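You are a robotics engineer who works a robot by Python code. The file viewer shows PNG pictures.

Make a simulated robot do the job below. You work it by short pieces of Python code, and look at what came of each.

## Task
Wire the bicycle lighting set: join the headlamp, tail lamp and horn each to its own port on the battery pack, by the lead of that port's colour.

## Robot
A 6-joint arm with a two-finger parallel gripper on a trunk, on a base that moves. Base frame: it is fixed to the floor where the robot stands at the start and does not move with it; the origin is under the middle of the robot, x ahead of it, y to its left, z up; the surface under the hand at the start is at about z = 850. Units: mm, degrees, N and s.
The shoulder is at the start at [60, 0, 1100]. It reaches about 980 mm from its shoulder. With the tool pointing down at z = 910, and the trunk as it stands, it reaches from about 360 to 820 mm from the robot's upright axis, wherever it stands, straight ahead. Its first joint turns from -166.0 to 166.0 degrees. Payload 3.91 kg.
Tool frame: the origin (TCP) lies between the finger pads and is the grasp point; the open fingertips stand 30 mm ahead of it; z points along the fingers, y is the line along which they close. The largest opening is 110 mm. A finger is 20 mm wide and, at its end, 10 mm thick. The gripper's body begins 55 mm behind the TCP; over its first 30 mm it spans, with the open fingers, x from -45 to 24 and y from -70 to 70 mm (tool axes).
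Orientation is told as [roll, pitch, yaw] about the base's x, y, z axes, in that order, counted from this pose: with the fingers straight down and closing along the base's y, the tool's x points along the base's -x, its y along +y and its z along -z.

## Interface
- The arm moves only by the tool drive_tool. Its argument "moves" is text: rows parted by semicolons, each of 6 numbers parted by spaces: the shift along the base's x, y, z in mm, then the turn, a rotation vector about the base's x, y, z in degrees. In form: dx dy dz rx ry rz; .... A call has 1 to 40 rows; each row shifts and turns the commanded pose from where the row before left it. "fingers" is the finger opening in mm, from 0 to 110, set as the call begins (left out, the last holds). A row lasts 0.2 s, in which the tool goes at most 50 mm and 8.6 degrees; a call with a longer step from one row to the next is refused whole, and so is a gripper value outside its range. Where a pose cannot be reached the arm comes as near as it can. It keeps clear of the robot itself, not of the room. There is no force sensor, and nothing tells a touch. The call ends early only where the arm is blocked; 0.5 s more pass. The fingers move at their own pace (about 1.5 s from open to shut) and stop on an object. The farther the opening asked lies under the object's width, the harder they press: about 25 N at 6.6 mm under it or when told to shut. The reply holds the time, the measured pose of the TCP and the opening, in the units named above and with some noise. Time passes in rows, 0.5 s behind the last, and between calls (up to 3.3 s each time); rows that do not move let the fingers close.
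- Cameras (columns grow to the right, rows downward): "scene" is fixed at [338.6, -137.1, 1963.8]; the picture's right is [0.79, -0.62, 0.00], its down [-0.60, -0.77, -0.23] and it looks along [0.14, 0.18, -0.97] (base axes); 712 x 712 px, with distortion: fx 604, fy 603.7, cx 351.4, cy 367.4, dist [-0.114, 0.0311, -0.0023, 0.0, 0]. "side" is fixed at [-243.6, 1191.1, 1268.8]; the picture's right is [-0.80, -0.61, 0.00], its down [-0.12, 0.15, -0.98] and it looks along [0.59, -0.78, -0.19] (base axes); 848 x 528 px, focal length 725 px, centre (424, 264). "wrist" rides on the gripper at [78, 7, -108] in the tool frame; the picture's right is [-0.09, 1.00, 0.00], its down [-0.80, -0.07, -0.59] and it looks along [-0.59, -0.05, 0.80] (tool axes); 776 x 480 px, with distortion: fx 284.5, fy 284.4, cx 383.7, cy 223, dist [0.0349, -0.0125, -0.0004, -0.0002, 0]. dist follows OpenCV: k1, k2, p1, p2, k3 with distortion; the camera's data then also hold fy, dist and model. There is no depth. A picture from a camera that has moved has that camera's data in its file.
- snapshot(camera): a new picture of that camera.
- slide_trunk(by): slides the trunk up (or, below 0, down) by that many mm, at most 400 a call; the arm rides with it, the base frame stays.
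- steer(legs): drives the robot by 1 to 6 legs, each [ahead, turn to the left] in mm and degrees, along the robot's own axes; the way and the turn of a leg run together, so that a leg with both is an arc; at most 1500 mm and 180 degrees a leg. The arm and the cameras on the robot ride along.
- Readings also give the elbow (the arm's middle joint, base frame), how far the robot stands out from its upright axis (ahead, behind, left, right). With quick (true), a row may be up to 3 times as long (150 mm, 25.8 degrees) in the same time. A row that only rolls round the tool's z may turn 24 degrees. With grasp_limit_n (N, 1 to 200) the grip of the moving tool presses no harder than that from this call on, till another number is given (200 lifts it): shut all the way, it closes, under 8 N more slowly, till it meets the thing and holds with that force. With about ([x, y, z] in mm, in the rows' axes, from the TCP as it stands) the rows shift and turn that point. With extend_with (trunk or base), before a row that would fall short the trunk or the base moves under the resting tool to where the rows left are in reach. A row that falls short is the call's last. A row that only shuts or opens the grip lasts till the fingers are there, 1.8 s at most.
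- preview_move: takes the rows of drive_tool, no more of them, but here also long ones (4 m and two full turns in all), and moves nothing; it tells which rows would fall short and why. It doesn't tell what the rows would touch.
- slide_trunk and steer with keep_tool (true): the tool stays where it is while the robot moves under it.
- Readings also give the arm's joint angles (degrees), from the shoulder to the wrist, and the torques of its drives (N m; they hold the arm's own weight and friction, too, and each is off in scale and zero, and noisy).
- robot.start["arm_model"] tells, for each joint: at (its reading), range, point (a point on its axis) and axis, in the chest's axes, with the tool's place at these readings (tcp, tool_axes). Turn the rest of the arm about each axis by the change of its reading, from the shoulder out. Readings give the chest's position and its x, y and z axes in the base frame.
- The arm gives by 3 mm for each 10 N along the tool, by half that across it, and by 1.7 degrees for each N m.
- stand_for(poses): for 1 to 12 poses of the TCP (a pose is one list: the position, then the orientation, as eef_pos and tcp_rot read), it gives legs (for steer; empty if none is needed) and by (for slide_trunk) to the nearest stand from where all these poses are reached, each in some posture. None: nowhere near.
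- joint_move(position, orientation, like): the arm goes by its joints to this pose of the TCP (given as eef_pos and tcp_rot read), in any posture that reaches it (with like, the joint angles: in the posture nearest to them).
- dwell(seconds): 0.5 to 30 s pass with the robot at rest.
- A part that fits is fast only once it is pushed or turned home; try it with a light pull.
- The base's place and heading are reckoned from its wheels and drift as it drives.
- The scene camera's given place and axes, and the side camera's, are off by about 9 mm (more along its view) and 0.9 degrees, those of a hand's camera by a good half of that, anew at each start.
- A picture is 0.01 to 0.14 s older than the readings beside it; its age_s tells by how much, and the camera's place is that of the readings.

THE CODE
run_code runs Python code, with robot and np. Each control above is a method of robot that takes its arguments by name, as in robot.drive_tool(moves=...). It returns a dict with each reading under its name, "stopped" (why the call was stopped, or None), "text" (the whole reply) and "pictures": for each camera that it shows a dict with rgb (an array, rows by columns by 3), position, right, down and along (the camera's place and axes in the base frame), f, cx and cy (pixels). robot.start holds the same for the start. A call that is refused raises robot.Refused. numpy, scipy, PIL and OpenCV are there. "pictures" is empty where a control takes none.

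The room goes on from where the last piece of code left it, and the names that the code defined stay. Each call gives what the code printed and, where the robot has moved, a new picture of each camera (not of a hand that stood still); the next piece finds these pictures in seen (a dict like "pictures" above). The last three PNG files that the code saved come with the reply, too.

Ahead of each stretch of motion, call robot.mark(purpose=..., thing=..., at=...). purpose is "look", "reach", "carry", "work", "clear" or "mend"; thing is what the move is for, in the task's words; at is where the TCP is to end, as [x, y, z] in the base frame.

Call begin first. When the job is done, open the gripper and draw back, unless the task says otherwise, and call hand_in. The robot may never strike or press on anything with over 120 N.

Request:
begin()

```text
The code runs in /workdir/runs/start0.
time_s: 0.0
eef_pos: [354.9, 241.1, 1215.4]
tcp_rot: [0.0, -0.1, 0.1]
opening: 110.2
joint angles: [-39.3, -2.8, 0.0, 111.1, 0.0, 71.8, 39.3]
joint torques: [0.43, -8.41, 0.8, -7.51, 0.01, 0.0, -0.01]
elbow: [74.9, 9.4, 1502.4]
trunk travel left (down, up): [-525.0, 85.0]
robot x, y, heading: [-1.1, 2.5, -0.3]
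stands out: [410.0, 260.0, 312.0, 263.0]
chest position: [-1.1, -0.4, 1099.2]
chest axes: [[1.0, 0.0, 0.0], [0.0, 1.0, 0.0], [0.0, 0.0, 1.0]]
at 0 s; pictures: scene, wrist, side
```

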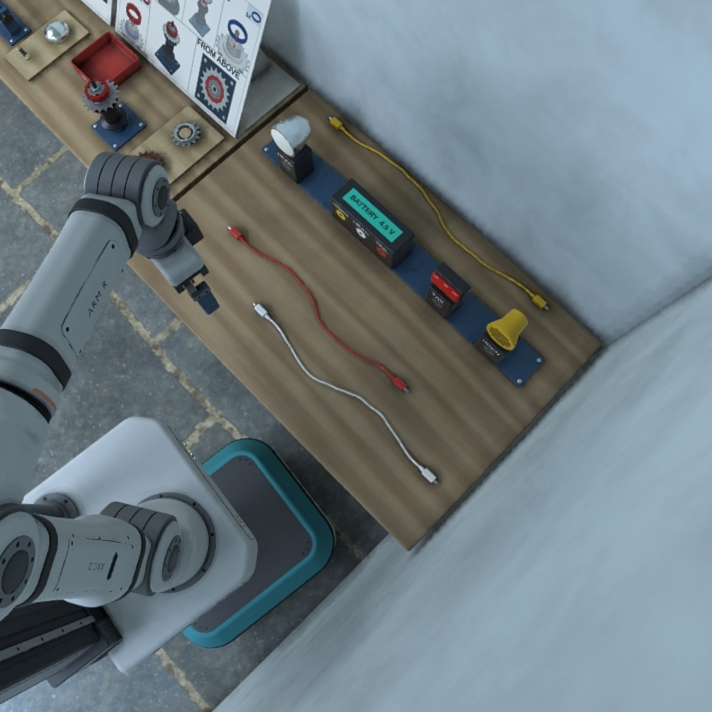

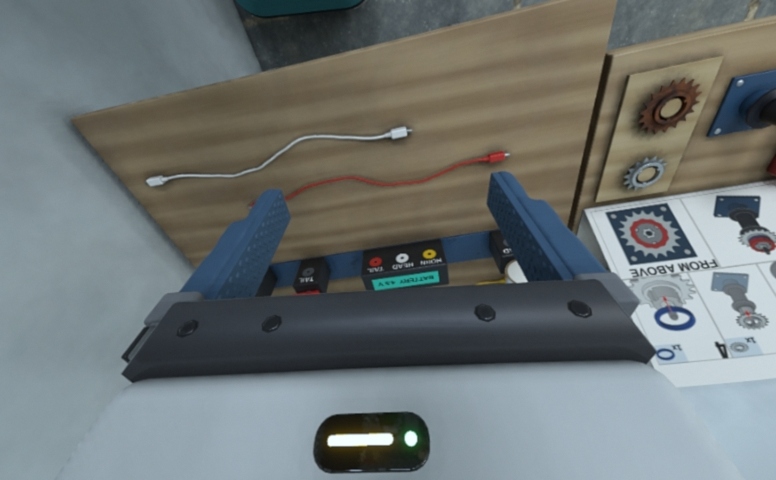

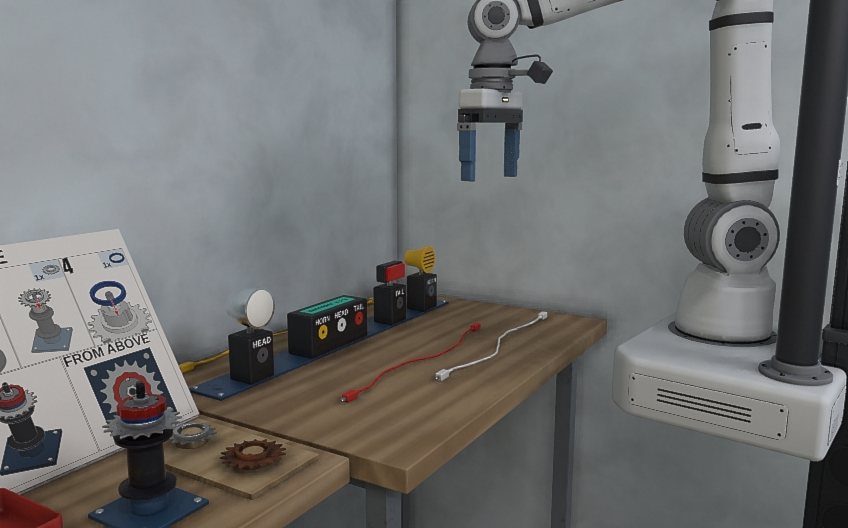

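```python
import cv2, json
from PIL import Image
S=robot.start
print(S.keys())
for k,v in S.items():
    if k not in('pictures',): print(k, v)
for c,p in S['pictures'].items():
    print(c,{k:(v if k!='rgb' else v.shape) for k,v in p.items()})
def crop(p,box,s,name):
    im=Image.fromarray(p['rgb']).crop(box)
    im=im.resize((im.width*s,im.height*s),Image.BICUBIC); im.save(name)
crop(S['pictures']['scene'],(210,90,570,500),3,'a.png')
crop(S['pictures']['side'],(170,230,570,420),3,'b.png')
crop(S['pictures']['wrist'],(130,100,550,310),3,'c.png')
```

```text
dict_keys(['stopped', 'text', 'time_s', 'eef_pos', 'tcp_rot', 'opening', 'joint angles', 'joint torques', 'elbow', 'trunk travel left (down, up)', 'robot x, y, heading', 'stands out', 'chest position', 'chest axes', 'pictures', 'arm_model'])
stopped None
text time_s: 0.0
eef_pos: [354.9, 241.1, 1215.4]
tcp_rot: [0.0, -0.1, 0.1]
opening: 110.2
joint angles: [-39.3, -2.8, 0.0, 111.1, 0.0, 71.8, 39.3]
joint torques: [0.43, -8.41, 0.8, -7.51, 0.01, 0.0, -0.01]
elbow: [74.9, 9.4, 1502.4]
trunk travel left (down, up): [-525.0, 85.0]
robot x, y, heading: [-1.1, 2.5, -0.3]
stands out: [410.0, 260.0, 312.0, 263.0]
chest position: [-1.1, -0.4, 1099.2]
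chest axes: [[1.0, 0.0, 0.0], [0.0, 1.0, 0.0], [0.0, 0.0, 1.0]]
time_s 0.0
eef_pos [354.9, 241.1, 1215.4]
tcp_rot [0.0, -0.1, 0.1]
opening 110.2
joint angles [-39.3, -2.8, 0.0, 111.1, 0.0, 71.8, 39.3]
joint torques [0.43, -8.41, 0.8, -7.51, 0.01, 0.0, -0.01]
elbow [74.9, 9.4, 1502.4]
trunk travel left (down, up) [-525.0, 85.0]
robot x, y, heading [-1.1, 2.5, -0.3]
stands out [410.0, 260.0, 312.0, 263.0]
chest position [-1.1, -0.4, 1099.2]
chest axes [[1.0, 0.0, 0.0], [0.0, 1.0, 0.0], [0.0, 0.0, 1.0]]
arm_model {'at': [-39.33, -2.83, 0.0, 111.06, 0.0, 71.77, 39.33], 'range': [[-164.0, 164.0], [-84.0, 118.0], [0.0, 0.0], [2.0, 147.0], [-164.0, 164.0], [-115.0, 115.0], [-172.0, 172.0]], 'point': [[60.0, 0.0, -159.8], [60.0, 0.0, 0.2], [55.4, -3.8, 120.0], [73.9, 11.3, 401.5], [170.0, 90.1, 400.4], [354.9, 241.6, 321.7], [354.9, 241.6, 251.7]], 'axis': [[0.0, 0.0, -1.0], [-0.6338, 0.7735, 0.0], [0.0, 0.0, 0.0], [-0.6338, 0.7735, 0.0], [0.7347, 0.602, -0.3128], [-0.6338, 0.7735, 0.0], [0.0001, 0.0001, -1.0]], 'slides': [False, False, False, False, False, False, False], 'tcp': [354.9, 241.6, 116.7], 'tool_axes': [[-1.0, 0.0, -0.0001], [0.0, 1.0, 0.0001], [0.0001, 0.0001, -1.0]]}
scene {'position': array([ 338.6, -137.1, 1963.8]), 'right': array([ 0.7867, -0.6174,  0.    ]), 'down': array([-0.6006, -0.7653, -0.2315]), 'along': array([ 0.143 ,  0.1821, -0.9728]), 'f': 604.0, 'cx': 351.4, 'cy': 367.4, 'fy': 603.7, 'dist': array([-0.114 ,  0.0311, -0.0023,  0.    ,  0.    ]), 'model': 'radial', 'age_s': 0.064, 'rgb': (712, 712, 3)}
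wrist {'position': array([ 275.4,  248.5, 1326.3]), 'right': array([ 8.730e-02,  9.962e-01, -3.000e-04]), 'down': array([ 0.8015, -0.07  ,  0.594 ]), 'along': array([ 0.5917, -0.0521, -0.8045]), 'f': 284.5, 'cx': 383.7, 'cy': 223.0, 'fy': 284.4, 'dist': array([ 0.0349, -0.0125, -0.0004, -0.0002,  0.    ]), 'model': 'radial', 'age_s': 0.03, 'rgb': (480, 776, 3)}
side {'position': array([-243.6, 1191.1, 1268.8]), 'right': array([-0.7961, -0.6052,  0.    ]), 'down': array([-0.1178,  0.155 , -0.9809]), 'along': array([ 0.5936, -0.7808, -0.1947]), 'f': 725.3, 'cx': 424.0, 'cy': 264.0, 'age_s': 0.08, 'rgb': (528, 848, 3)}
at 0 s; pictures: a.png, b.png, c.png
```

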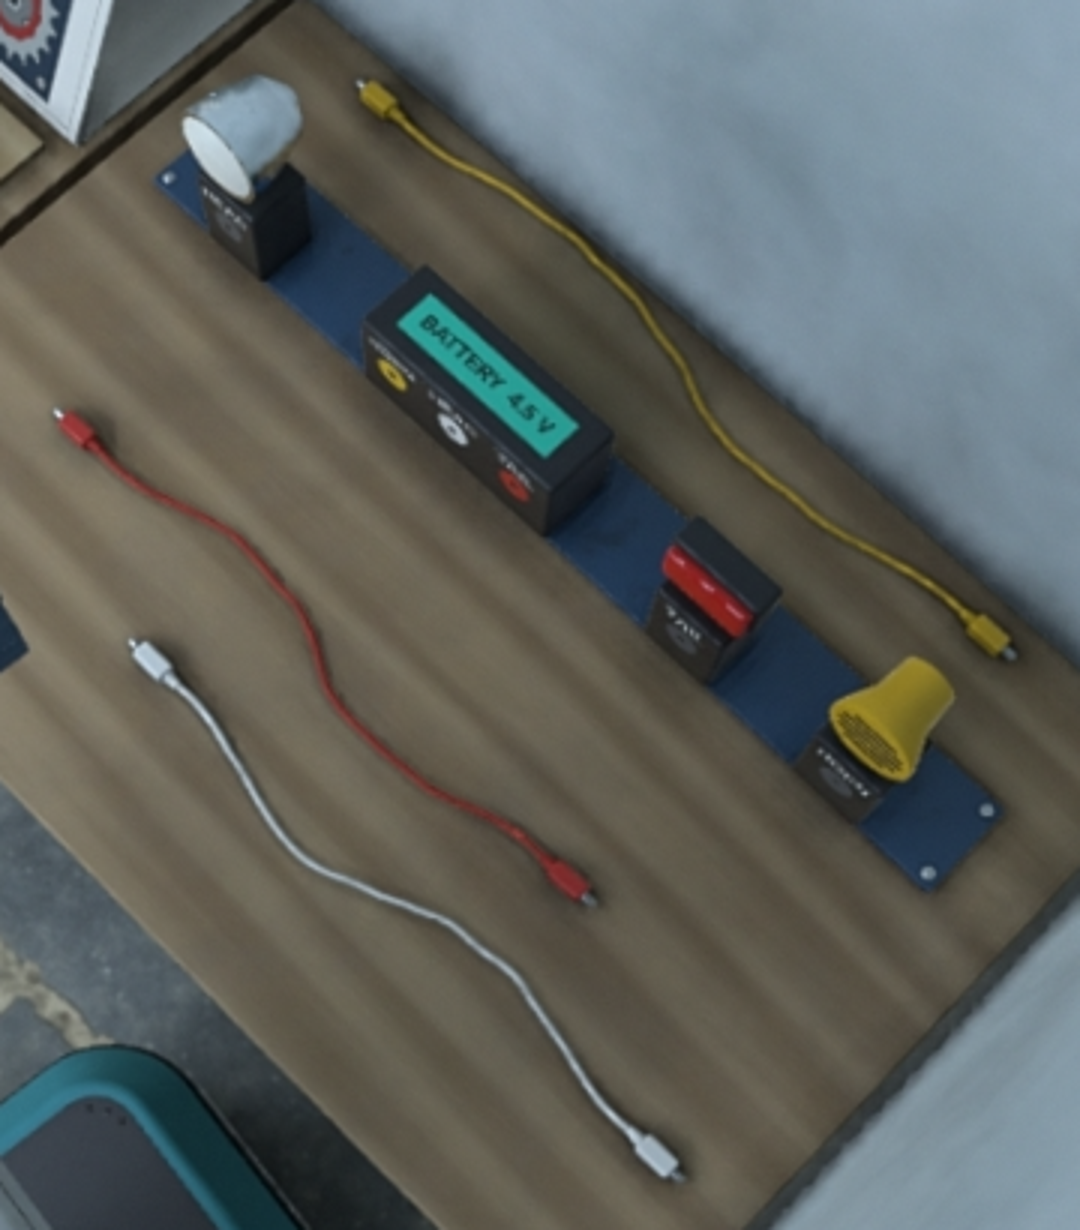

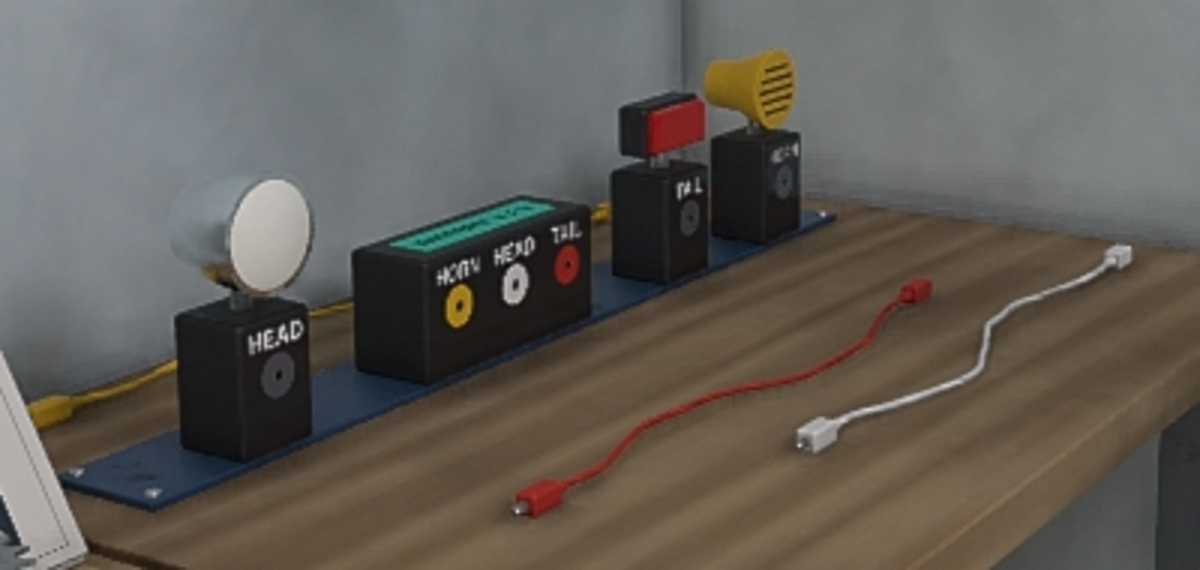

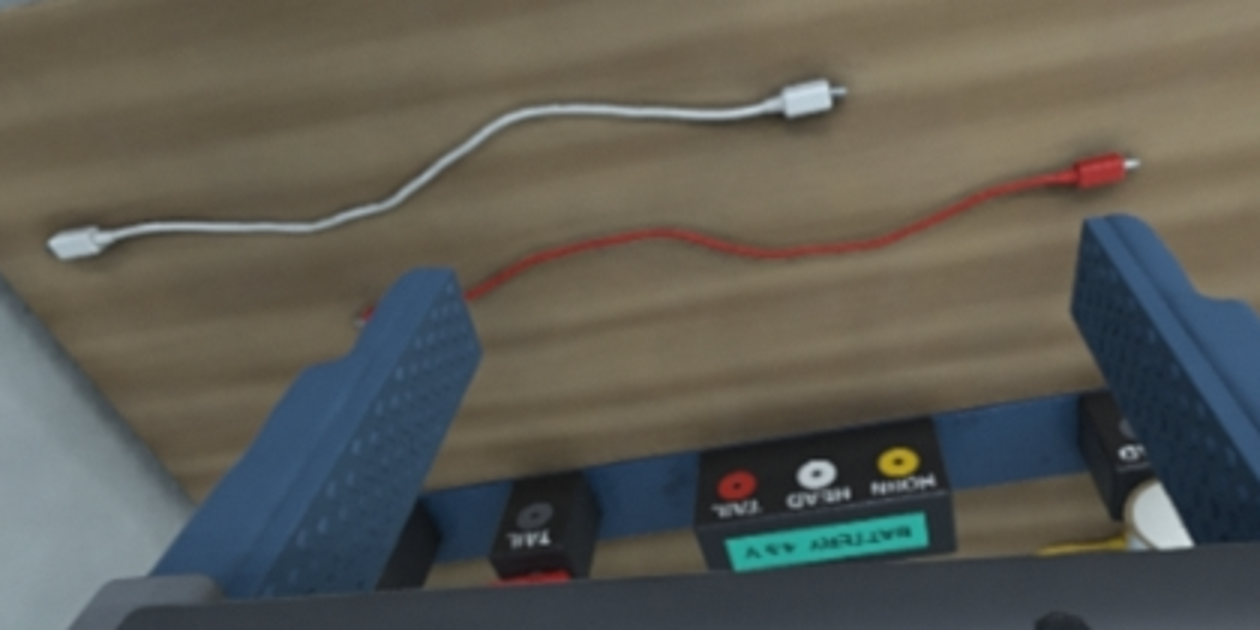

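```python
from scipy.spatial.transform import Rotation as Rot
from scipy.optimize import least_squares
np.set_printoptions(precision=2,suppress=True,linewidth=150)
def snap(cam,n=1):
    acc=None
    for i in range(n):
        r=robot.snapshot(camera=cam); p=dict(r['pictures'][cam])
        acc=p['rgb'].astype(float) if acc is None else acc+p['rgb']
    p['rgb']=np.clip(acc/n,0,255).round().astype(np.uint8); p['r']={k:v for k,v in r.items() if k!='pictures'}
    return p
def Kd(p):
    K=np.array([[p['f'],0,p['cx']],[0,p.get('fy',p['f']),p['cy']],[0,0,1.]])
    return K,np.array(p.get('dist',np.zeros(5)),float)
def camR(p):
    M=np.array([p['right'],p['down'],p['along']],float).T
    u,s,vt=np.linalg.svd(M); return u@vt
def ray(p,uv):
    K,d=Kd(p)
    n=cv2.undistortPointsIter(np.array([[uv]],float),K,d,None,None,(3,100,1e-9))[0,0]
    v=camR(p)@np.array([n[0],n[1],1]); return np.array(p['position'],float),v/np.linalg.norm(v)
def onz(p,uv,z):
    o,v=ray(p,uv); return o+v*(z-o[2])/v[2]
def proj(p,X):
    X=np.atleast_2d(np.array(X,float)); K,d=Kd(p)
    c=(X-p['position'])@camR(p)
    return cv2.projectPoints(c,np.zeros(3),np.zeros(3),K,d)[0][:,0,:].squeeze()
def tri(obs):
    A=np.zeros((3,3));b=np.zeros(3);rs=[]
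    for p,uv in obs:
        o,v=ray(p,uv);M=np.eye(3)-np.outer(v,v);A+=M;b+=M@o;rs.append((o,M))
    X=np.linalg.solve(A,b);return X,[round(float(np.linalg.norm(M@(X-o))),1) for o,M in rs]
def zoom(p,box,s,name,marks=(),gain=1.0,grid=10):
    x0,y0,x1,y1=box
    a=np.clip(p['rgb'][y0:y1,x0:x1].astype(float)*gain,0,255).astype(np.uint8)
    a=cv2.resize(a,None,fx=s,fy=s,interpolation=cv2.INTER_CUBIC)
    if grid:
        for x in range((x0//grid+1)*grid,x1,grid):
            X=int((x-x0+.5)*s);cv2.line(a,(X,0),(X,8),(255,255,0),1)
            if x%(2*grid)==0:cv2.putText(a,str(x),(X-12,20),0,0.4,(255,255,0),1)
        for y in range((y0//grid+1)*grid,y1,grid):
            Y=int((y-y0+.5)*s);cv2.line(a,(0,Y),(8,Y),(255,255,0),1)
            if y%(2*grid)==0:cv2.putText(a,str(y),(10,Y+4),0,0.4,(255,255,0),1)
    for m in marks:
        cv2.drawMarker(a,(int(round((m[0]-x0+.5)*s-.5)),int(round((m[1]-y0+.5)*s-.5))),(0,255,0),cv2.MARKER_CROSS,9,1)
    if name: Image.fromarray(a).save(name)
    return a
sc0=snap('scene',8);sd0=snap('side',8);w0=snap('wrist',8)
print(sc0['r']['time_s'],w0['position'],w0['r']['eef_pos'],w0['r']['tcp_rot'])
zoom(sc0,(250,100,430,280),6,'a.png',gain=1.4)
zoom(sd0,(180,235,460,410),5,'b.png',gain=1.4)
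zoom(w0,(250,220,540,310),5,'c.png',gain=1.4)
```

```text
Traceback (most recent call last):
  File "code2", line 49, in <module>
    print(sc0['r']['time_s'],w0['position'],w0['r']['eef_pos'],w0['r']['tcp_rot'])
          ~~~~~~~~^^^^^^^^^^
KeyError: 'time_s'
at 0 s; pictures: none, as the robot has not moved
```

```python
print(sc0['r'],w0['position'],w0['right'],w0['down'])
zoom(sc0,(250,100,430,280),6,'a.png',gain=1.4)
zoom(sd0,(180,235,460,410),5,'b.png',gain=1.4)
zoom(w0,(250,220,540,310),5,'c.png',gain=1.4)
```

```text
{'stopped': None, 'text': 'taken', 'taken': ''} [ 275.4  248.5 1326.3] [ 0.09  1.   -0.  ] [ 0.8  -0.07  0.59]
at 0 s; pictures: a.png, b.png, c.png
```

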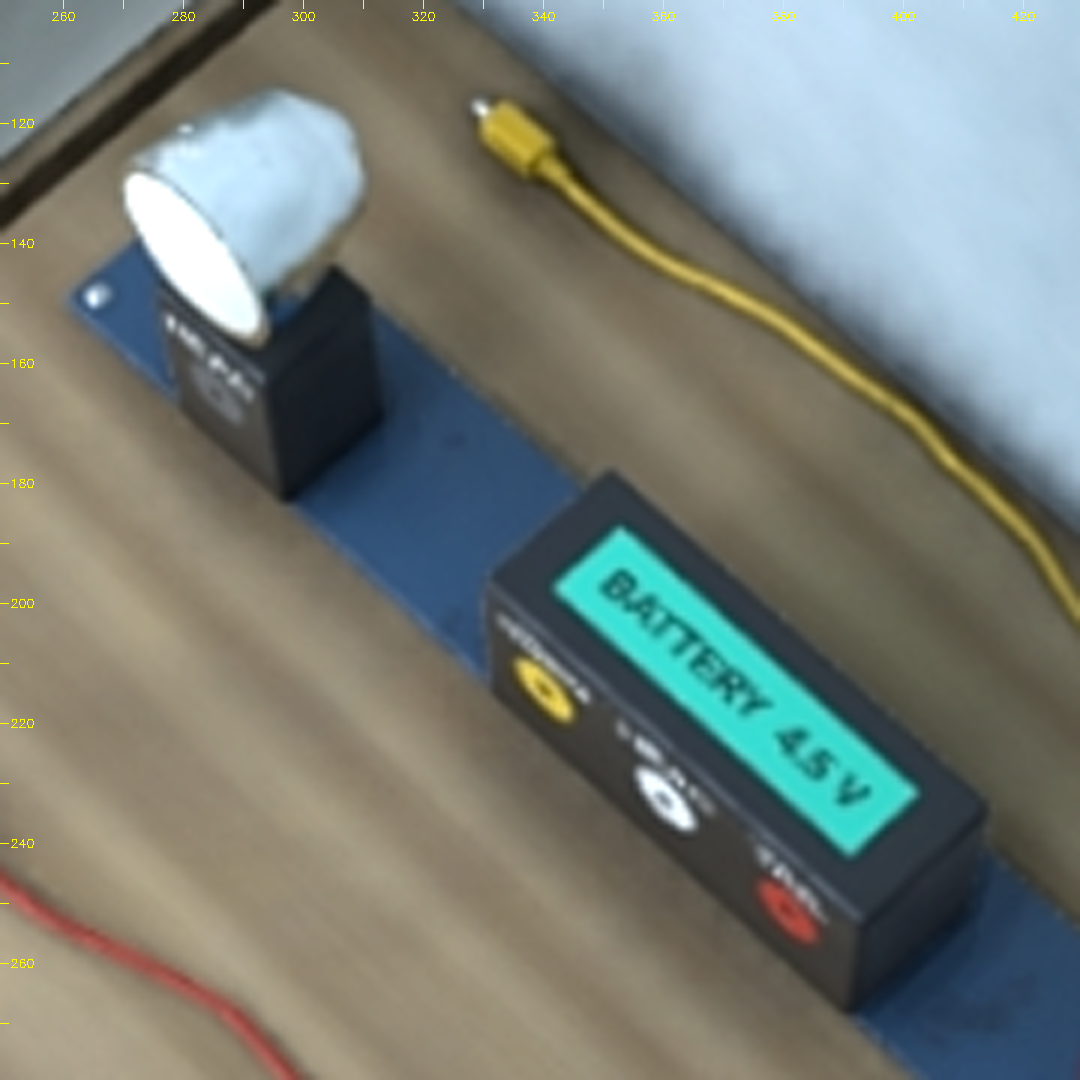

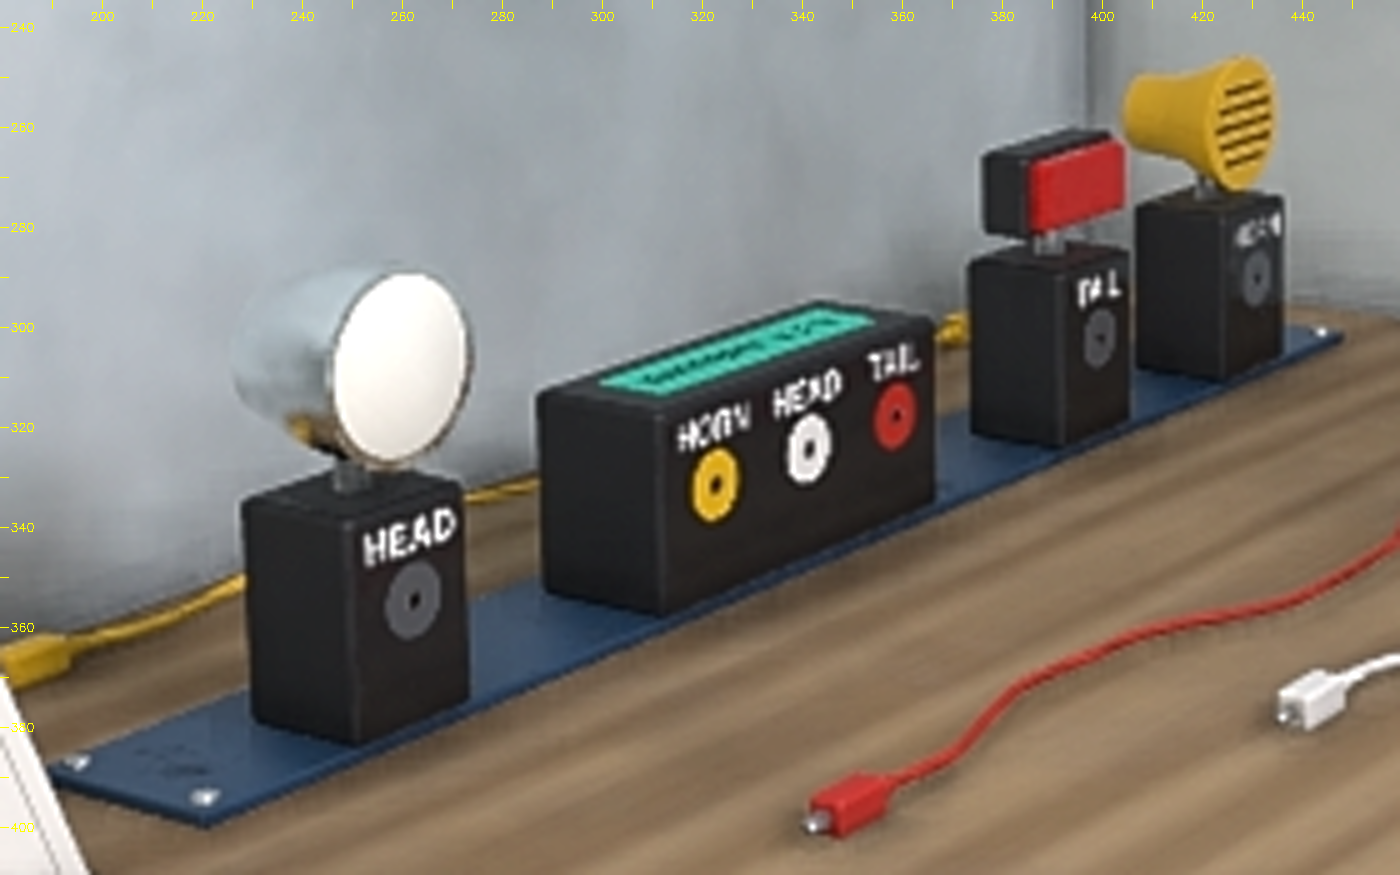

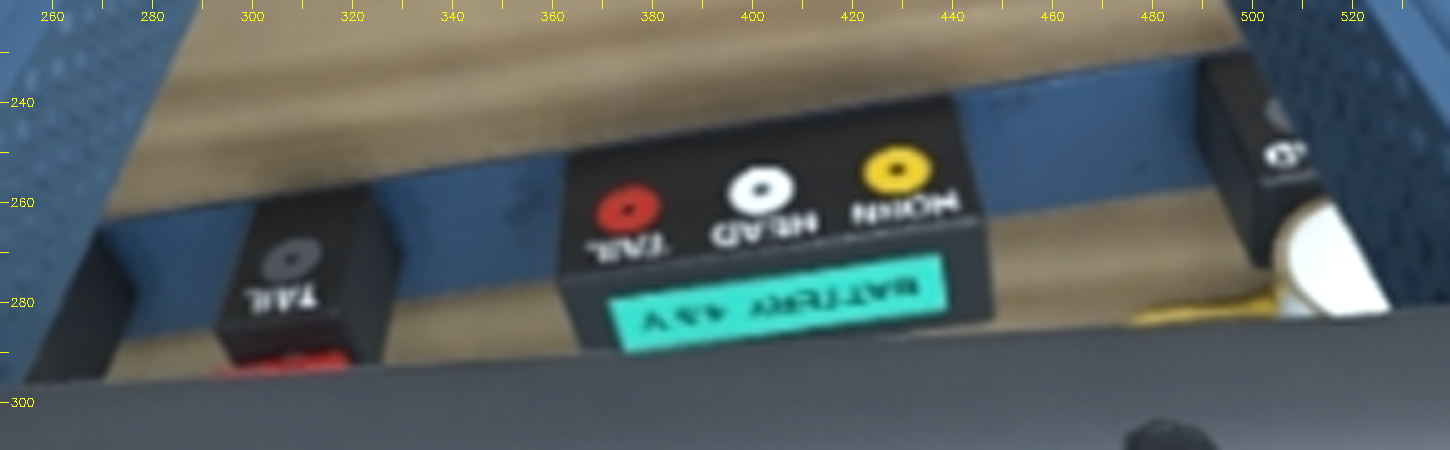

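```python
zoom(sc0,(380,250,570,410),6,'a.png',gain=1.4)
A=[zoom(sc0,b,8,None,gain=1.3) for b in [(215,215,265,255),(375,365,425,405),(240,290,290,330),(400,455,450,495),(315,105,365,145),(510,282,560,322)]]
Image.fromarray(np.vstack([np.hstack(A[:3]),np.hstack(A[3:])])).save('b.png')
A=[zoom(w0,b,8,None,gain=1.3) for b in [(475,138,525,178),(235,185,285,225),(375,113,425,153),(135,160,185,200)]]+[zoom(sd0,b,8,None,gain=1.3) for b in [(328,375,378,415),(450,310,500,350),(420,355,470,395),(515,295,565,335)]]
Image.fromarray(np.vstack([np.hstack(A[:4]),np.hstack(A[4:])])).save('c.png')
```

```text
at 0 s; pictures: a.png, b.png, c.png
```

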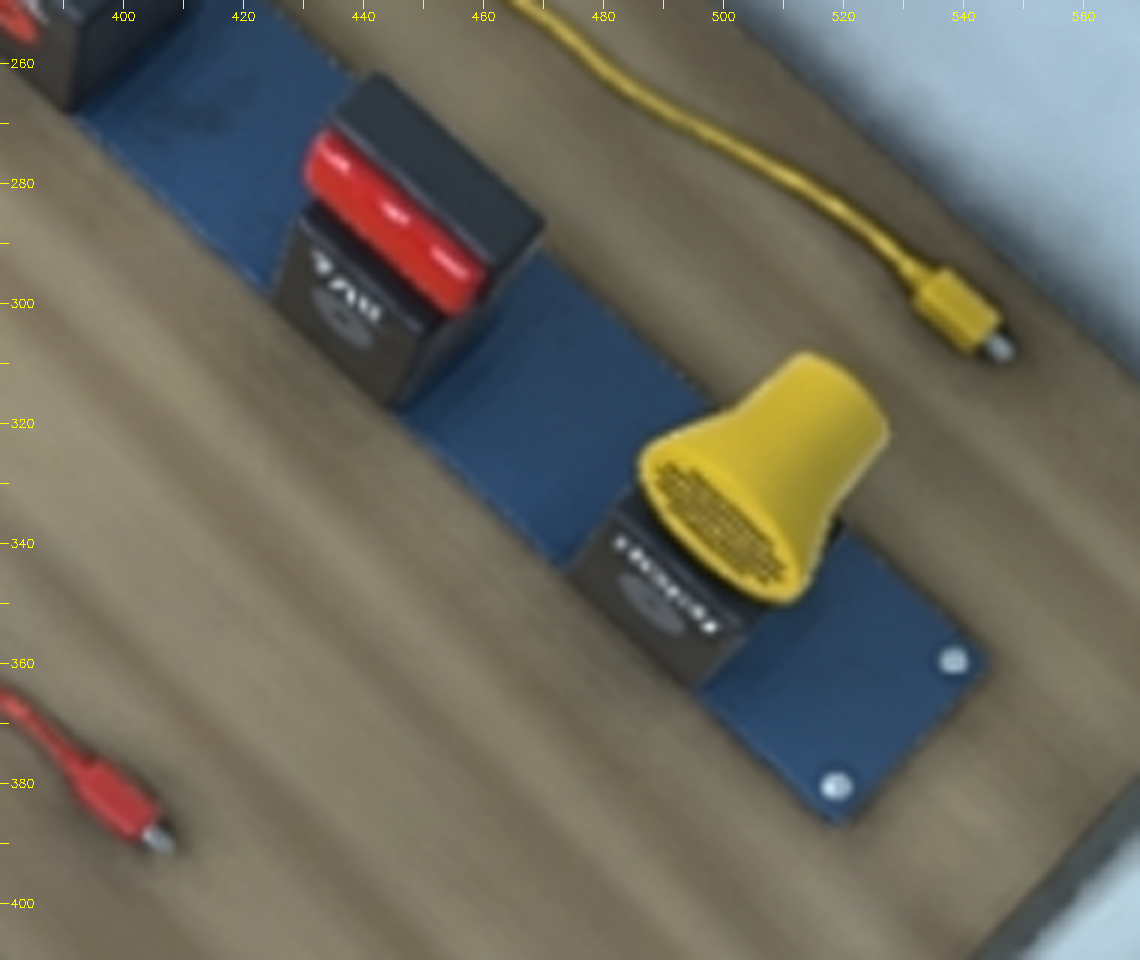

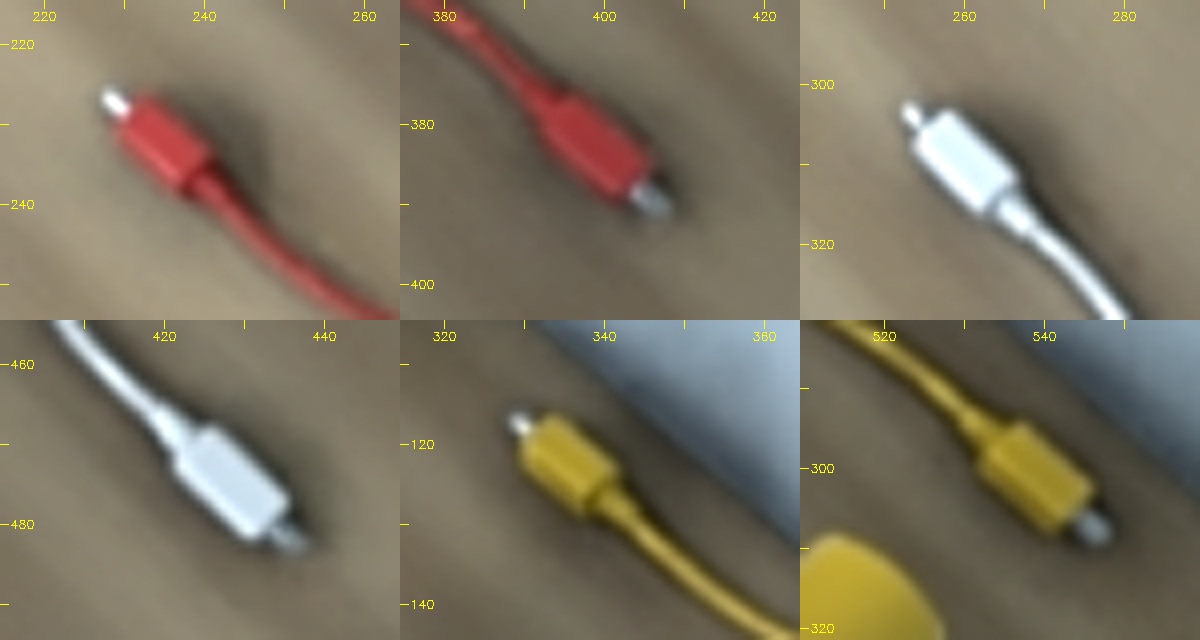

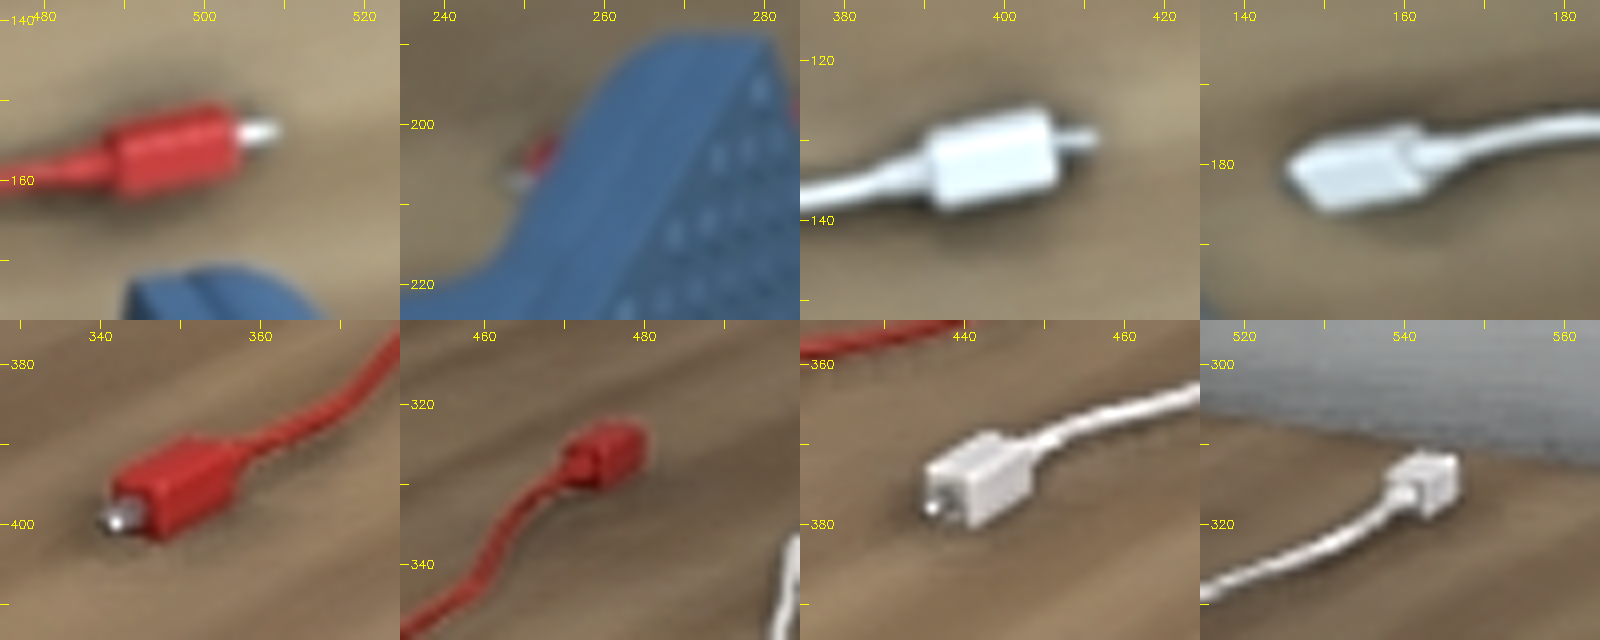

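```python
OBS={
'bY':{'sc':(340.0,214.3),'sd':(322.7,331.3),'w':(429.1,253.4)},
'bW':{'sc':(360.3,232.4),'sd':(341.3,324.2),'w':(401.9,257.4)},
'bR':{'sc':(380.5,251.0),'sd':(358.8,317.6),'w':(375.3,261.4)},
'dW':{'sc':(285.5,165.0),'sd':(262.2,354.5)},
'dR':{'sc':(436.5,302.2),'sd':(399.6,302.1),'w':(307.7,271.3)},
'dY':{'sc':(487.8,350.2),'sd':(430.9,290.1)},
'R1':{'sc':(234.9,232.7),'sd':(349.2,395.3),'w':(496.2,156.3)},
'R2':{'sc':(398.9,382.8),'sd':(475.2,326.5)},
'W1':{'sc':(260.1,309.8),'sd':(441.8,374.5),'w':(398.6,132.3)},
'W2':{'sc':(428.4,474.9),'sd':(542.5,314.9),'w':(154.3,180.5)},
's1':{'sc':(265.5,148.7),'sd':(220.3,394.0)},
's2':{'sc':(518.8,380.4),'sd':(444.0,300.8)},
'l1':{'sc':(341.5,197.3),'sd':(311.5,313.5),'w':(437.8,270.2)},
'l2':{'sc':(391.2,242.2),'sd':(354.6,298.6),'w':(371.0,279.4)},
'l3':{'sc':(352.8,187.2),'sd':(298.8,311.2),'w':(439.2,281.6)},
'l4':{'sc':(402.6,231.5),'sd':(343.0,296.3),'w':(374.2,290.2)},
}
C0={'sc':sc0,'sd':sd0,'w':w0}
for k,o in OBS.items(): print(k,*tri([(C0[c],uv) for c,uv in o.items()]))
def adj(p,d):
    q=dict(p);R=Rot.from_rotvec(np.radians(d[3:])).as_matrix()@camR(p)
    q['position']=np.array(p['position'])+d[:3];q['right'],q['down'],q['along']=R.T;return q
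names=list(OBS);X0=np.array([tri([(C0[c],uv) for c,uv in OBS[k].items()])[0] for k in names])
def res(x):
    cs={c:adj(C0[c],x[6*i:6*i+6]) for i,c in enumerate(C0)}
    X=x[18:].reshape(-1,3);r=[]
    for k,P in zip(names,X):
        for c,uv in OBS[k].items(): r+=list((proj(cs[c],P)-uv)/0.4)
    r+=list(x[0:3]/6)+list(x[3:6]/.55)+list(x[6:9]/6)+list(x[9:12]/.55)+list(x[12:15]/3)+list(x[15:18]/.35)
    D=dict(zip(names,X))
    for k in ['R1','R2','W1','W2']: r.append((D[k][2]-D['R1'][2])/.5)
    r.append((D['R1'][2]-856)/3)
    for k in ['bW','bR','dW','dR','dY']: r.append((D[k][2]-D['bY'][2])/.5)
    return np.array(r)
s=least_squares(res,np.r_[np.zeros(18),X0.ravel()]);print(s.cost,s.x[:18].reshape(3,6))
P=dict(zip(names,s.x[18:].reshape(-1,3)))
for k in P: print(k,P[k])
dsc,dsd,dw=s.x[:18].reshape(3,6)
sc=adj(sc0,dsc);sd=adj(sd0,dsd)
zt=P['R1'][2]
for n,a,b in [('R1',(227.5,226),(239.7,237)),('R2',(408,391),(393.5,377.7)),('W1',(252.6,302.6),(264.8,314.6)),('W2',(437.7,483),(423.5,470)),('Y1',(328.6,116.7),(340.2,126.3)),('Y2',(548,309),(534,297))]:
    a=onz(sc,a,zt);b=onz(sc,b,zt);print(n,a,b,np.linalg.norm(a-b),np.degrees(np.arctan2(*(a-b)[1::-1])))
print('Y',onz(sc,(335.4,122.6),zt),onz(sc,(538.9,301.4),zt))
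print('table',[onz(sc,u,zt-6) for u in [(410,550),(603,345),(311,90),(172,200)]])
```

```text
bY [662.93 307.62 903.46] [6.2, 8.1, 5.8]
bW [669.41 253.3  903.32] [6.5, 8.5, 5.7]
bR [675.24 199.15 903.49] [6.8, 8.9, 6.1]
dW [642.43 463.6  901.9 ] [5.7, 5.7]
dR [691.94  55.51 902.74] [7.1, 9.4, 6.0]
dY [705.28 -70.8  898.45] [7.5, 7.5]
R1 [488.12 426.41 858.82] [5.1, 6.3, 5.1]
R2 [547.13 -11.48 854.75] [7.0, 7.0]
W1 [431.93 262.48 857.49] [6.1, 6.6, 5.7]
W2 [ 483.19 -180.35  857.4 ] [7.0, 9.0, 6.9]
s1 [645.39 545.49 859.53] [5.4, 5.4]
s2 [ 727.18 -149.7   854.91] [8.8, 8.8]
l1 [676.84 319.89 936.9 ] [6.0, 8.0, 5.7]
l2 [691.83 190.23 936.59] [6.5, 8.0, 6.1]
l3 [706.63 323.01 937.9 ] [6.1, 8.9, 6.6]
l4 [721.06 193.13 938.29] [6.9, 9.3, 6.6]
6.96653641193108 [[-0.47 -5.01  2.58 -0.17  0.06 -0.36]
 [-1.08  0.54  0.37 -0.23 -0.14  0.32]
 [ 0.39  1.12 -3.24 -0.07  0.14  0.  ]]
bY [666.78 305.19 901.84]
bW [673.3  250.67 901.86]
bR [679.3  196.32 901.93]
dW [649.41 458.7  901.74]
dR [696.11  52.03 901.76]
dY [710.77 -77.26 901.82]
R1 [490.7  423.71 858.5 ]
R2 [552.07 -17.84 858.43]
W1 [434.15 259.73 858.48]
W2 [ 485.67 -183.86  858.56]
s1 [652.78 540.89 858.37]
s2 [ 732.71 -156.31  858.59]
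l1 [680.89 317.64 935.24]
l2 [696.09 187.46 935.08]
l3 [711.   320.79 935.94]
l4 [725.68 190.33 936.56]
R1 [487.53 444.99 858.5 ] [492.68 409.69 858.5 ] 35.67424372862324 98.30714009290003
R2 [555.59 -40.52 858.5 ] [550.49  -3.93 858.5 ] 36.94746411185568 -82.07105047471897
W1 [431.21 281.13 858.5 ] [435.26 246.61 858.5 ] 34.75697887053054 96.68609757864506
W2 [ 489.33 -205.69  858.5 ] [ 484.21 -171.37  858.5 ] 34.69625660703511 -81.50600589766567
Y1 [803.92 519.96 858.5 ] [808.42 485.71 858.5 ] 34.546078948262625 97.47778652164016
Y2 [874.47 -86.57 858.5 ] [869.36 -51.06 858.5 ] 35.8710325024271 -81.81435634489871
Y [806.14 499.29 858.5 ] [870.86 -63.82 858.5 ]
table [array([ 374.77, -266.55,  852.5 ]), array([ 913.64, -208.54,  852.5 ]), array([818.67, 601.81, 852.5 ]), array([432.59, 569.71, 852.5 ])]
at 0 s; pictures: none, as the robot has not moved
```

```python
zoom(sc0,(540,260,712,420),6,'a.png',gain=1.3)
zoom(sd0,(430,0,590,200),6,'b.png',gain=1.4)
zoom(sc0,(225,0,400,170),6,'c.png',gain=1.3)
print('lamp',tri([(sc,(282,142)),(sd,(260,308))]),'horn',tri([(sc,(500,337)),(sd,(428,259))]))
```

```text
lamp (array([650.79, 458.29, 979.12]), [0.3, 0.3]) horn (array([718.78, -76.99, 971.9 ]), [0.5, 0.5])
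at 0 s; pictures: a.png, b.png, c.png
```

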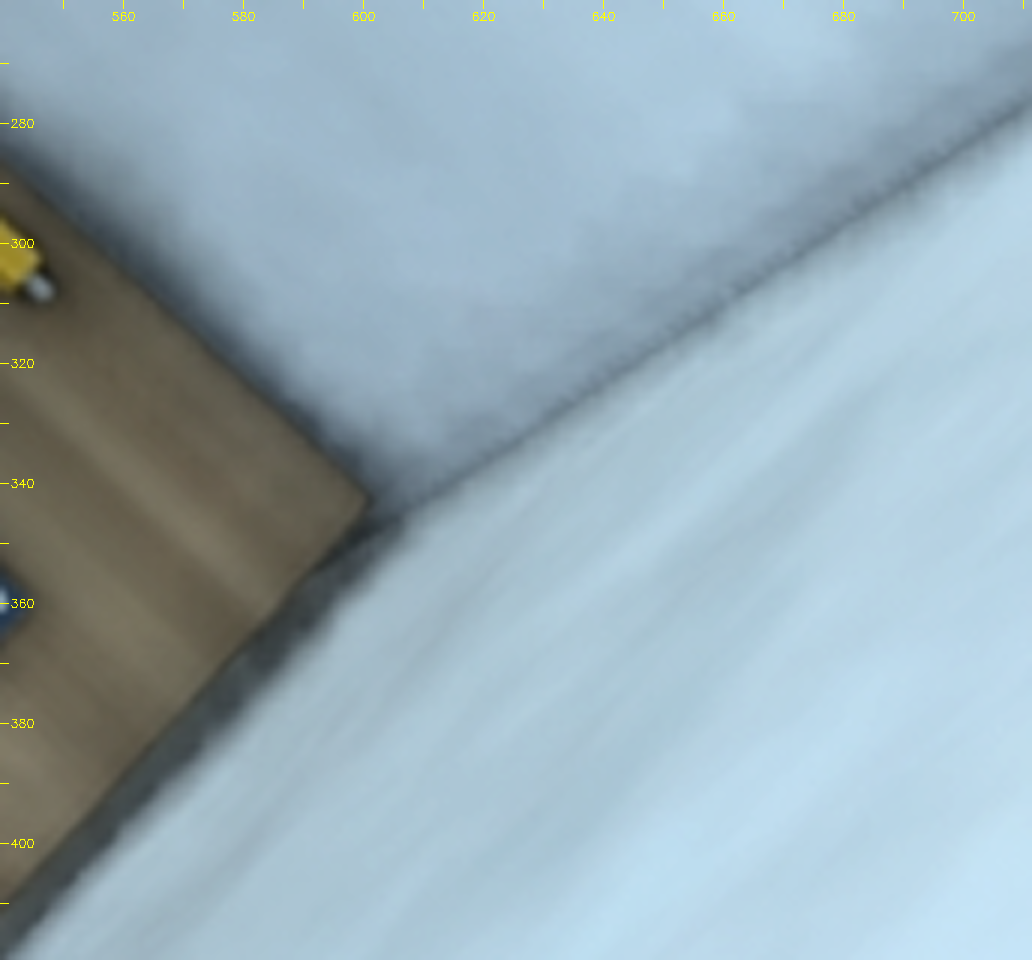

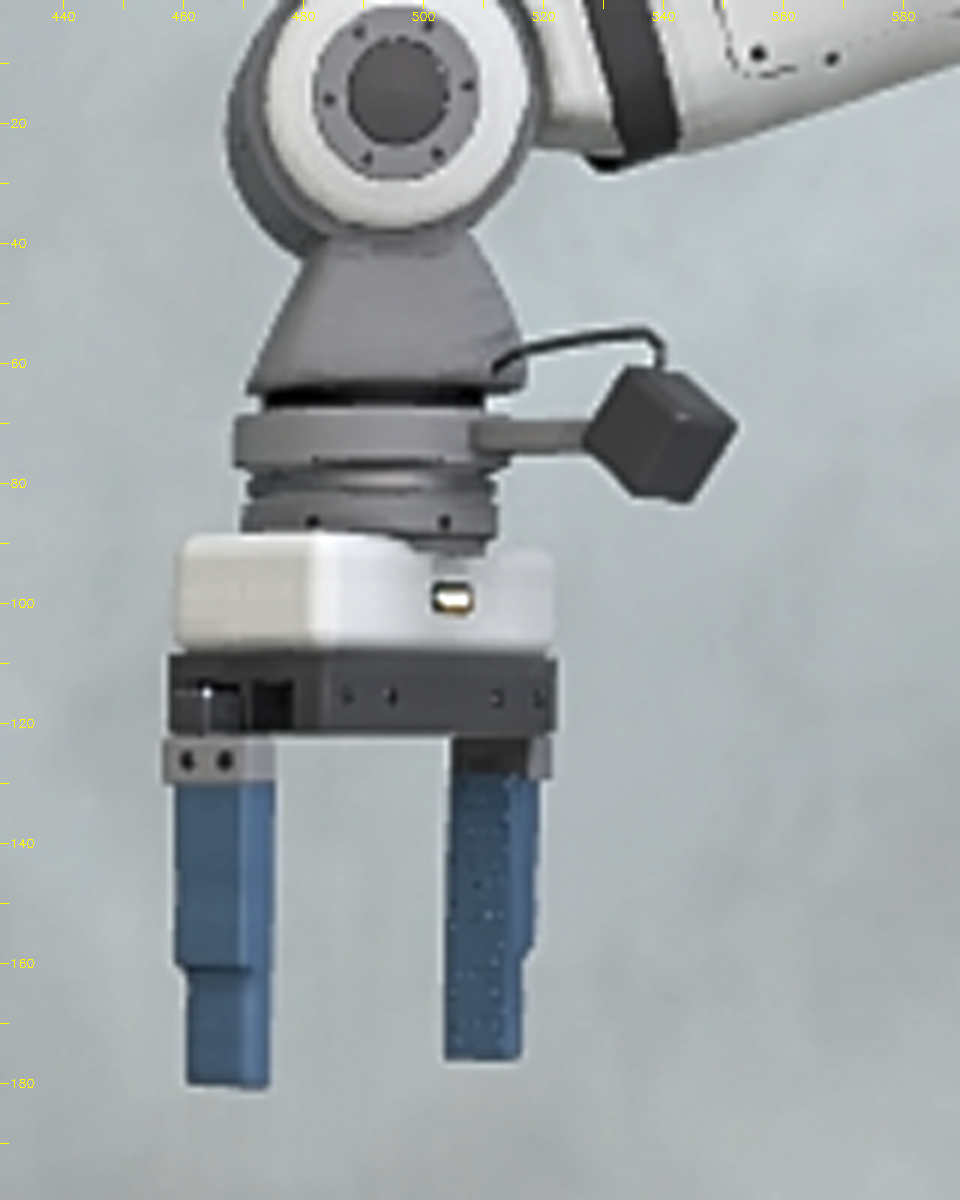

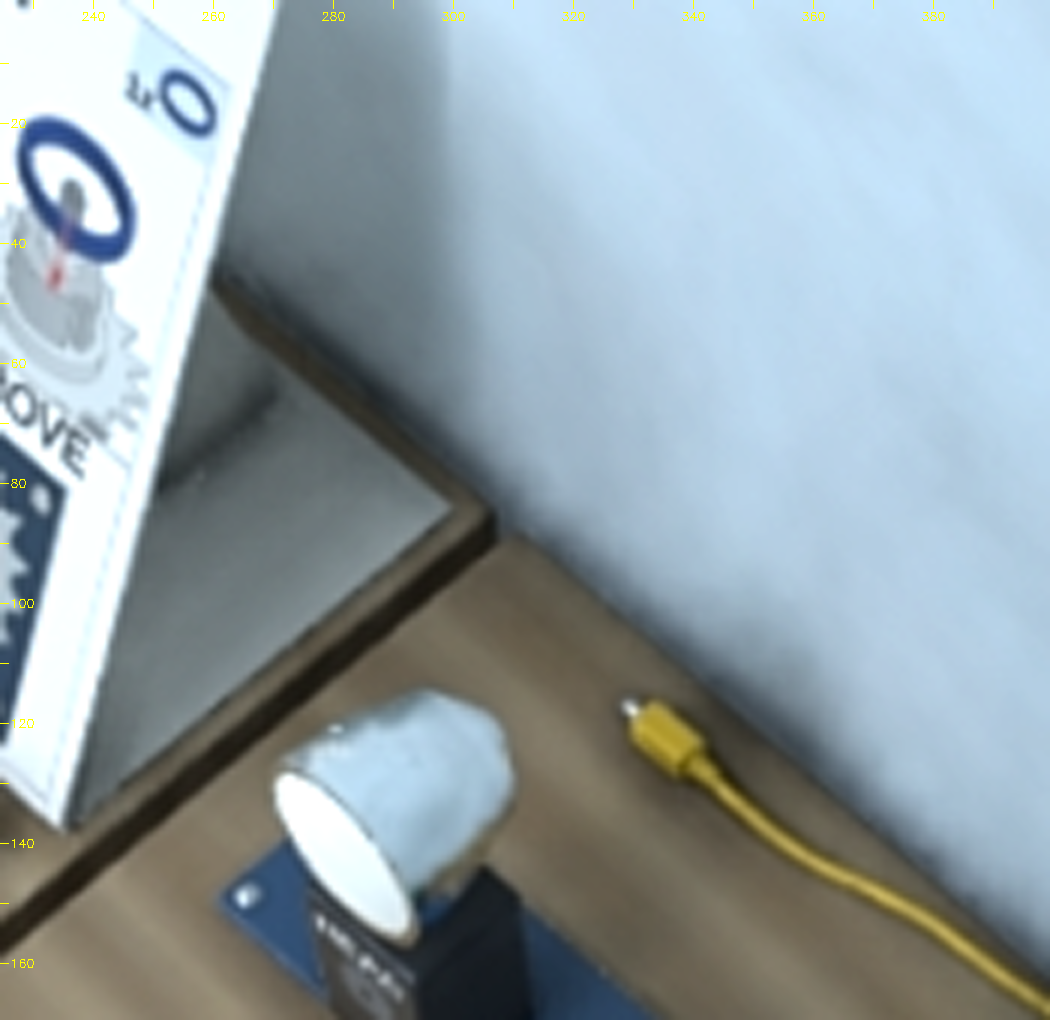

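```python
g=sd0['rgb'].astype(float).mean(2)
for y in (20,80,140,200,240): 
    row=g[y-8:y+8,385:410].mean(0);print(y,385+row.argmin())
def hline(p,uv):
    o,v=ray(p,uv);return o[:2],v[:2]/np.linalg.norm(v[:2])
for ua in [(610,342.5),(660,311.5),(705,280.5)]:
    o1,v1=hline(sc,ua);o2,v2=hline(sd,(397,140))
    t=np.linalg.solve(np.c_[v1,-v2],o2-o1);print('corner',o1+t[0]*v1)
pp=np.array([P[k][:2] for k in ['dW','bY','bW','bR','dR','dY']])
u_,s_,vt=np.linalg.svd(pp-pp.mean(0));t_=vt[0]*np.sign(vt[0][1]);TH=np.degrees(np.arctan2(-t_[0],t_[1]));print(TH,s_)
U=np.array([np.cos(np.radians(TH)),np.sin(np.radians(TH)),0]);V=np.array([-U[1],U[0],0]);Z=np.array([0,0,1.])
def uvz(X): 
    X=np.array(X,float);return np.array([X@U,X@V,X[2]]) if X.ndim==1 else np.c_[X@U,X@V,X[:,2]]
def xyz(a): return a[0]*U+a[1]*V+a[2]*Z
for k in P: print(k,uvz(P[k]))
print('corner',uvz([*(o1+t[0]*v1),0]))
print('Y',uvz(onz(sc,(335.4,122.6),zt)),uvz(onz(sc,(538.9,301.4),zt)))
print('table',[uvz(onz(sc,u,zt-6)) for u in [(410,550),(601.3,342.5),(309,88),(172,200)]])
print('board',uvz(onz(sc,(236,138),852)),uvz(tri([(sc,(236,138)),(sd,(199,414))])[0]))
print('board top',[uvz(onz(sd,(120,230),z)) for z in (1100,1120,1140)])
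ycab=[(345,131),(360,142),(380,153),(400,168),(420,188),(438,213),(449,236),(470,253),(495,271),(520,285)]
print(np.array([uvz(onz(sc,u,855)) for u in ycab]))
print('rail',[uvz(onz(sc,u,856)) for u in [(261,149),(519,387),(544,360)]])
print('lamp back',uvz(onz(sc,(304,121),979)),'horn back',uvz(onz(sc,(522,313),972)),'tail',uvz(tri([(sc,(442,262)),(sd,(376,265))])[0]))
```

```text
20 396
80 397
140 397
200 397
240 397
corner [ 919.57 -212.66]
corner [ 922.   -215.58]
corner [ 920.48 -213.75]
6.543582508570903 [426.23   0.28]
bY [697.22 227.21 901.84]
bW [697.48 172.31 901.86]
bR [697.25 117.63 901.93]
dW [697.45 381.71 901.74]
dR [697.51 -27.64 901.76]
dY [ 697.33 -157.76  901.82]
R1 [535.79 365.03 858.5 ]
R2 [546.44 -80.64 858.43]
W1 [460.92 208.56 858.48]
W2 [ 461.56 -238.01  858.56]
s1 [710.17 462.98 858.37]
s2 [ 710.12 -238.79  858.59]
l1 [712.65 237.98 935.24]
l2 [712.92 106.92 935.08]
l3 [742.93 237.67 935.94]
l4 [742.64 106.39 936.56]
corner [ 890.13 -317.26    0.  ]
Y [857.79 404.17 858.5 ] [ 857.91 -162.64  858.5 ]
table [array([ 341.95, -307.52,  852.5 ]), array([ 885.41, -305.64,  852.5 ]), array([882.49, 511.49, 852.5 ]), array([494.69, 516.7 , 852.5 ])]
board [686.2  531.12 852.  ] [684.91 528.98 854.81]
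board top [array([ 911.99,  469.7 , 1100.  ]), array([ 791.49,  557.43, 1120.  ]), array([ 670.98,  645.16, 1140.  ])]
[[ 859.18  376.74  855.  ]
 [ 862.46  335.28  855.  ]
 [ 873.19  287.04  855.  ]
 [ 877.07  232.9   855.  ]
 [ 872.56  171.75  855.  ]
 [ 857.12  107.07  855.  ]
 [ 835.4    56.82  855.  ]
 [ 838.15    2.22  855.  ]
 [ 845.14  -58.74  855.  ]
 [ 858.61 -113.51  855.  ]]
rail [array([703.83, 470.57, 856.  ]), array([ 702.08, -247.53,  856.  ]), array([ 776.12, -247.19,  856.  ])]
lamp back [759.91 385.46 979.  ] horn back [ 765.04 -157.17  972.  ] tail [731.89   5.34 982.53]
at 0 s; pictures: none, as the robot has not moved
```

```python
R0=np.diag([-1.,1,-1])
def Rtool(rpy): return Rot.from_euler('xyz',rpy,degrees=True).as_matrix()@R0
def rpy_of(R): return Rot.from_matrix(R@R0.T).as_euler('xyz',degrees=True)
Rs=Rtool(S['tcp_rot']);Ts=np.array(S['eef_pos'])
print('cam in tool',Rs.T@(w0['position']-Ts),'\n',(Rs.T@camR(w0)).T.round(4))
print(np.array(w0['right']).tolist(),np.array(w0['down']).tolist(),np.array(w0['along']).tolist())
AM=S['arm_model']
def fk(q,chest=(-1.1,-.4,1099.2),pts=False):
    R=np.eye(3);t=np.zeros(3);out=[]
    for i in range(7):
        a=np.array(AM['axis'][i]);p=np.array(AM['point'][i]);out.append(R@p+t+chest)
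        if np.linalg.norm(a)<.5: continue
        Ri=Rot.from_rotvec(a/np.linalg.norm(a)*np.radians(q[i]-AM['at'][i])).as_matrix()
        t=R@(p-Ri@p)+t;R=R@Ri
    T=R@np.array(AM['tcp'])+t+chest;RR=R@np.array(AM['tool_axes']).T
    return (T,RR,out) if pts else (T,RR)
def ik(T,R,q0,chest=(-1.1,-.4,1099.2)):
    idx=[0,1,3,4,5,6]
    def f(x):
        q=np.zeros(7);q[idx]=x;t,r=fk(q,chest)
        return np.r_[t-T,200*Rot.from_matrix(r@R.T).as_rotvec()]
    s=least_squares(f,np.array(q0,float)[idx]);q=np.zeros(7);q[idx]=s.x;return q,round(np.sqrt(2*s.cost),2)
def Rg(yaw,lean,roll=0): return Rtool([roll,-lean,yaw])
print('z axis at lean 30',Rg(0,30)[:,2])
q0=S['joint angles']
def tcp_for(tip,R): return np.array(tip)-30*R[:,2]
for n,pt,yaw in [('R1',P['R1'],98),('R2',P['R2'],-82),('W1',P['W1'],97),('W2',P['W2'],-82)]+[(k,P[k]-13*U,TH) for k in ['dW','bY','bW','bR','dR','dY']]:
    R=Rg(yaw,28);print(n,*ik(tcp_for(pt,R),R,q0))
c=[(x,y,z) for y in(-55.1,55.1) for x in(-10,10) for z in (30,)]
m=proj(w0,[Ts+Rs@np.array(k) for k in c]);print(c,m)
A=[zoom(w0,(230,175,310,255),8,None,marks=m,gain=1.3),zoom(w0,(470,160,550,240),8,None,marks=m,gain=1.3)]
Image.fromarray(np.hstack(A)).save('a.png')
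zoom(sc0,(120,190,240,325),8,'b.png',gain=1.5)
```

```text
cam in tool [  79.29    7.54 -111.04] 
 [[-0.09  1.    0.  ]
 [-0.8  -0.07 -0.59]
 [-0.59 -0.05  0.81]]
[0.0873, 0.9962, -0.0003] [0.8015, -0.07, 0.594] [0.5917, -0.0521, -0.8045]
z axis at lean 30 [ 0.5   0.   -0.87]
R1 [ -35.16   45.35    0.    101.14   53.52   31.31 -108.97] 0.0
R2 [-10.88  40.29   0.   113.17 -48.45  38.8  134.58] 0.0
W1 [ -21.19   35.28    0.    125.92 -111.1   -29.2    39.82] 0.0
W2 [ 10.22  35.35   0.   125.7  -71.66  28.03 138.97] 0.0
dW [-43.56  51.77   0.    78.08 -32.85  31.41  62.52] 0.0
bY [-30.99  42.67   0.    97.21 -38.74  18.1   59.2 ] 0.0
bW [-25.73  40.64   0.   101.51 -38.83  14.25  55.04] 0.0
bR [-20.15  39.11   0.   104.75 -35.95  10.85  47.53] 0.0
dR [ -4.27  37.79   0.   107.61   9.17   6.71 -11.12] 0.0
dY [  9.74  39.77   0.   103.36  37.88  12.39 -51.69] 0.0
[(-10, -55.1, 30), (10, -55.1, 30), (-10, 55.1, 30), (10, 55.1, 30)] [[292.17 210.44]
 [281.95 180.41]
 [480.29 196.26]
 [484.6  163.95]]
at 0 s; pictures: a.png, b.png
```

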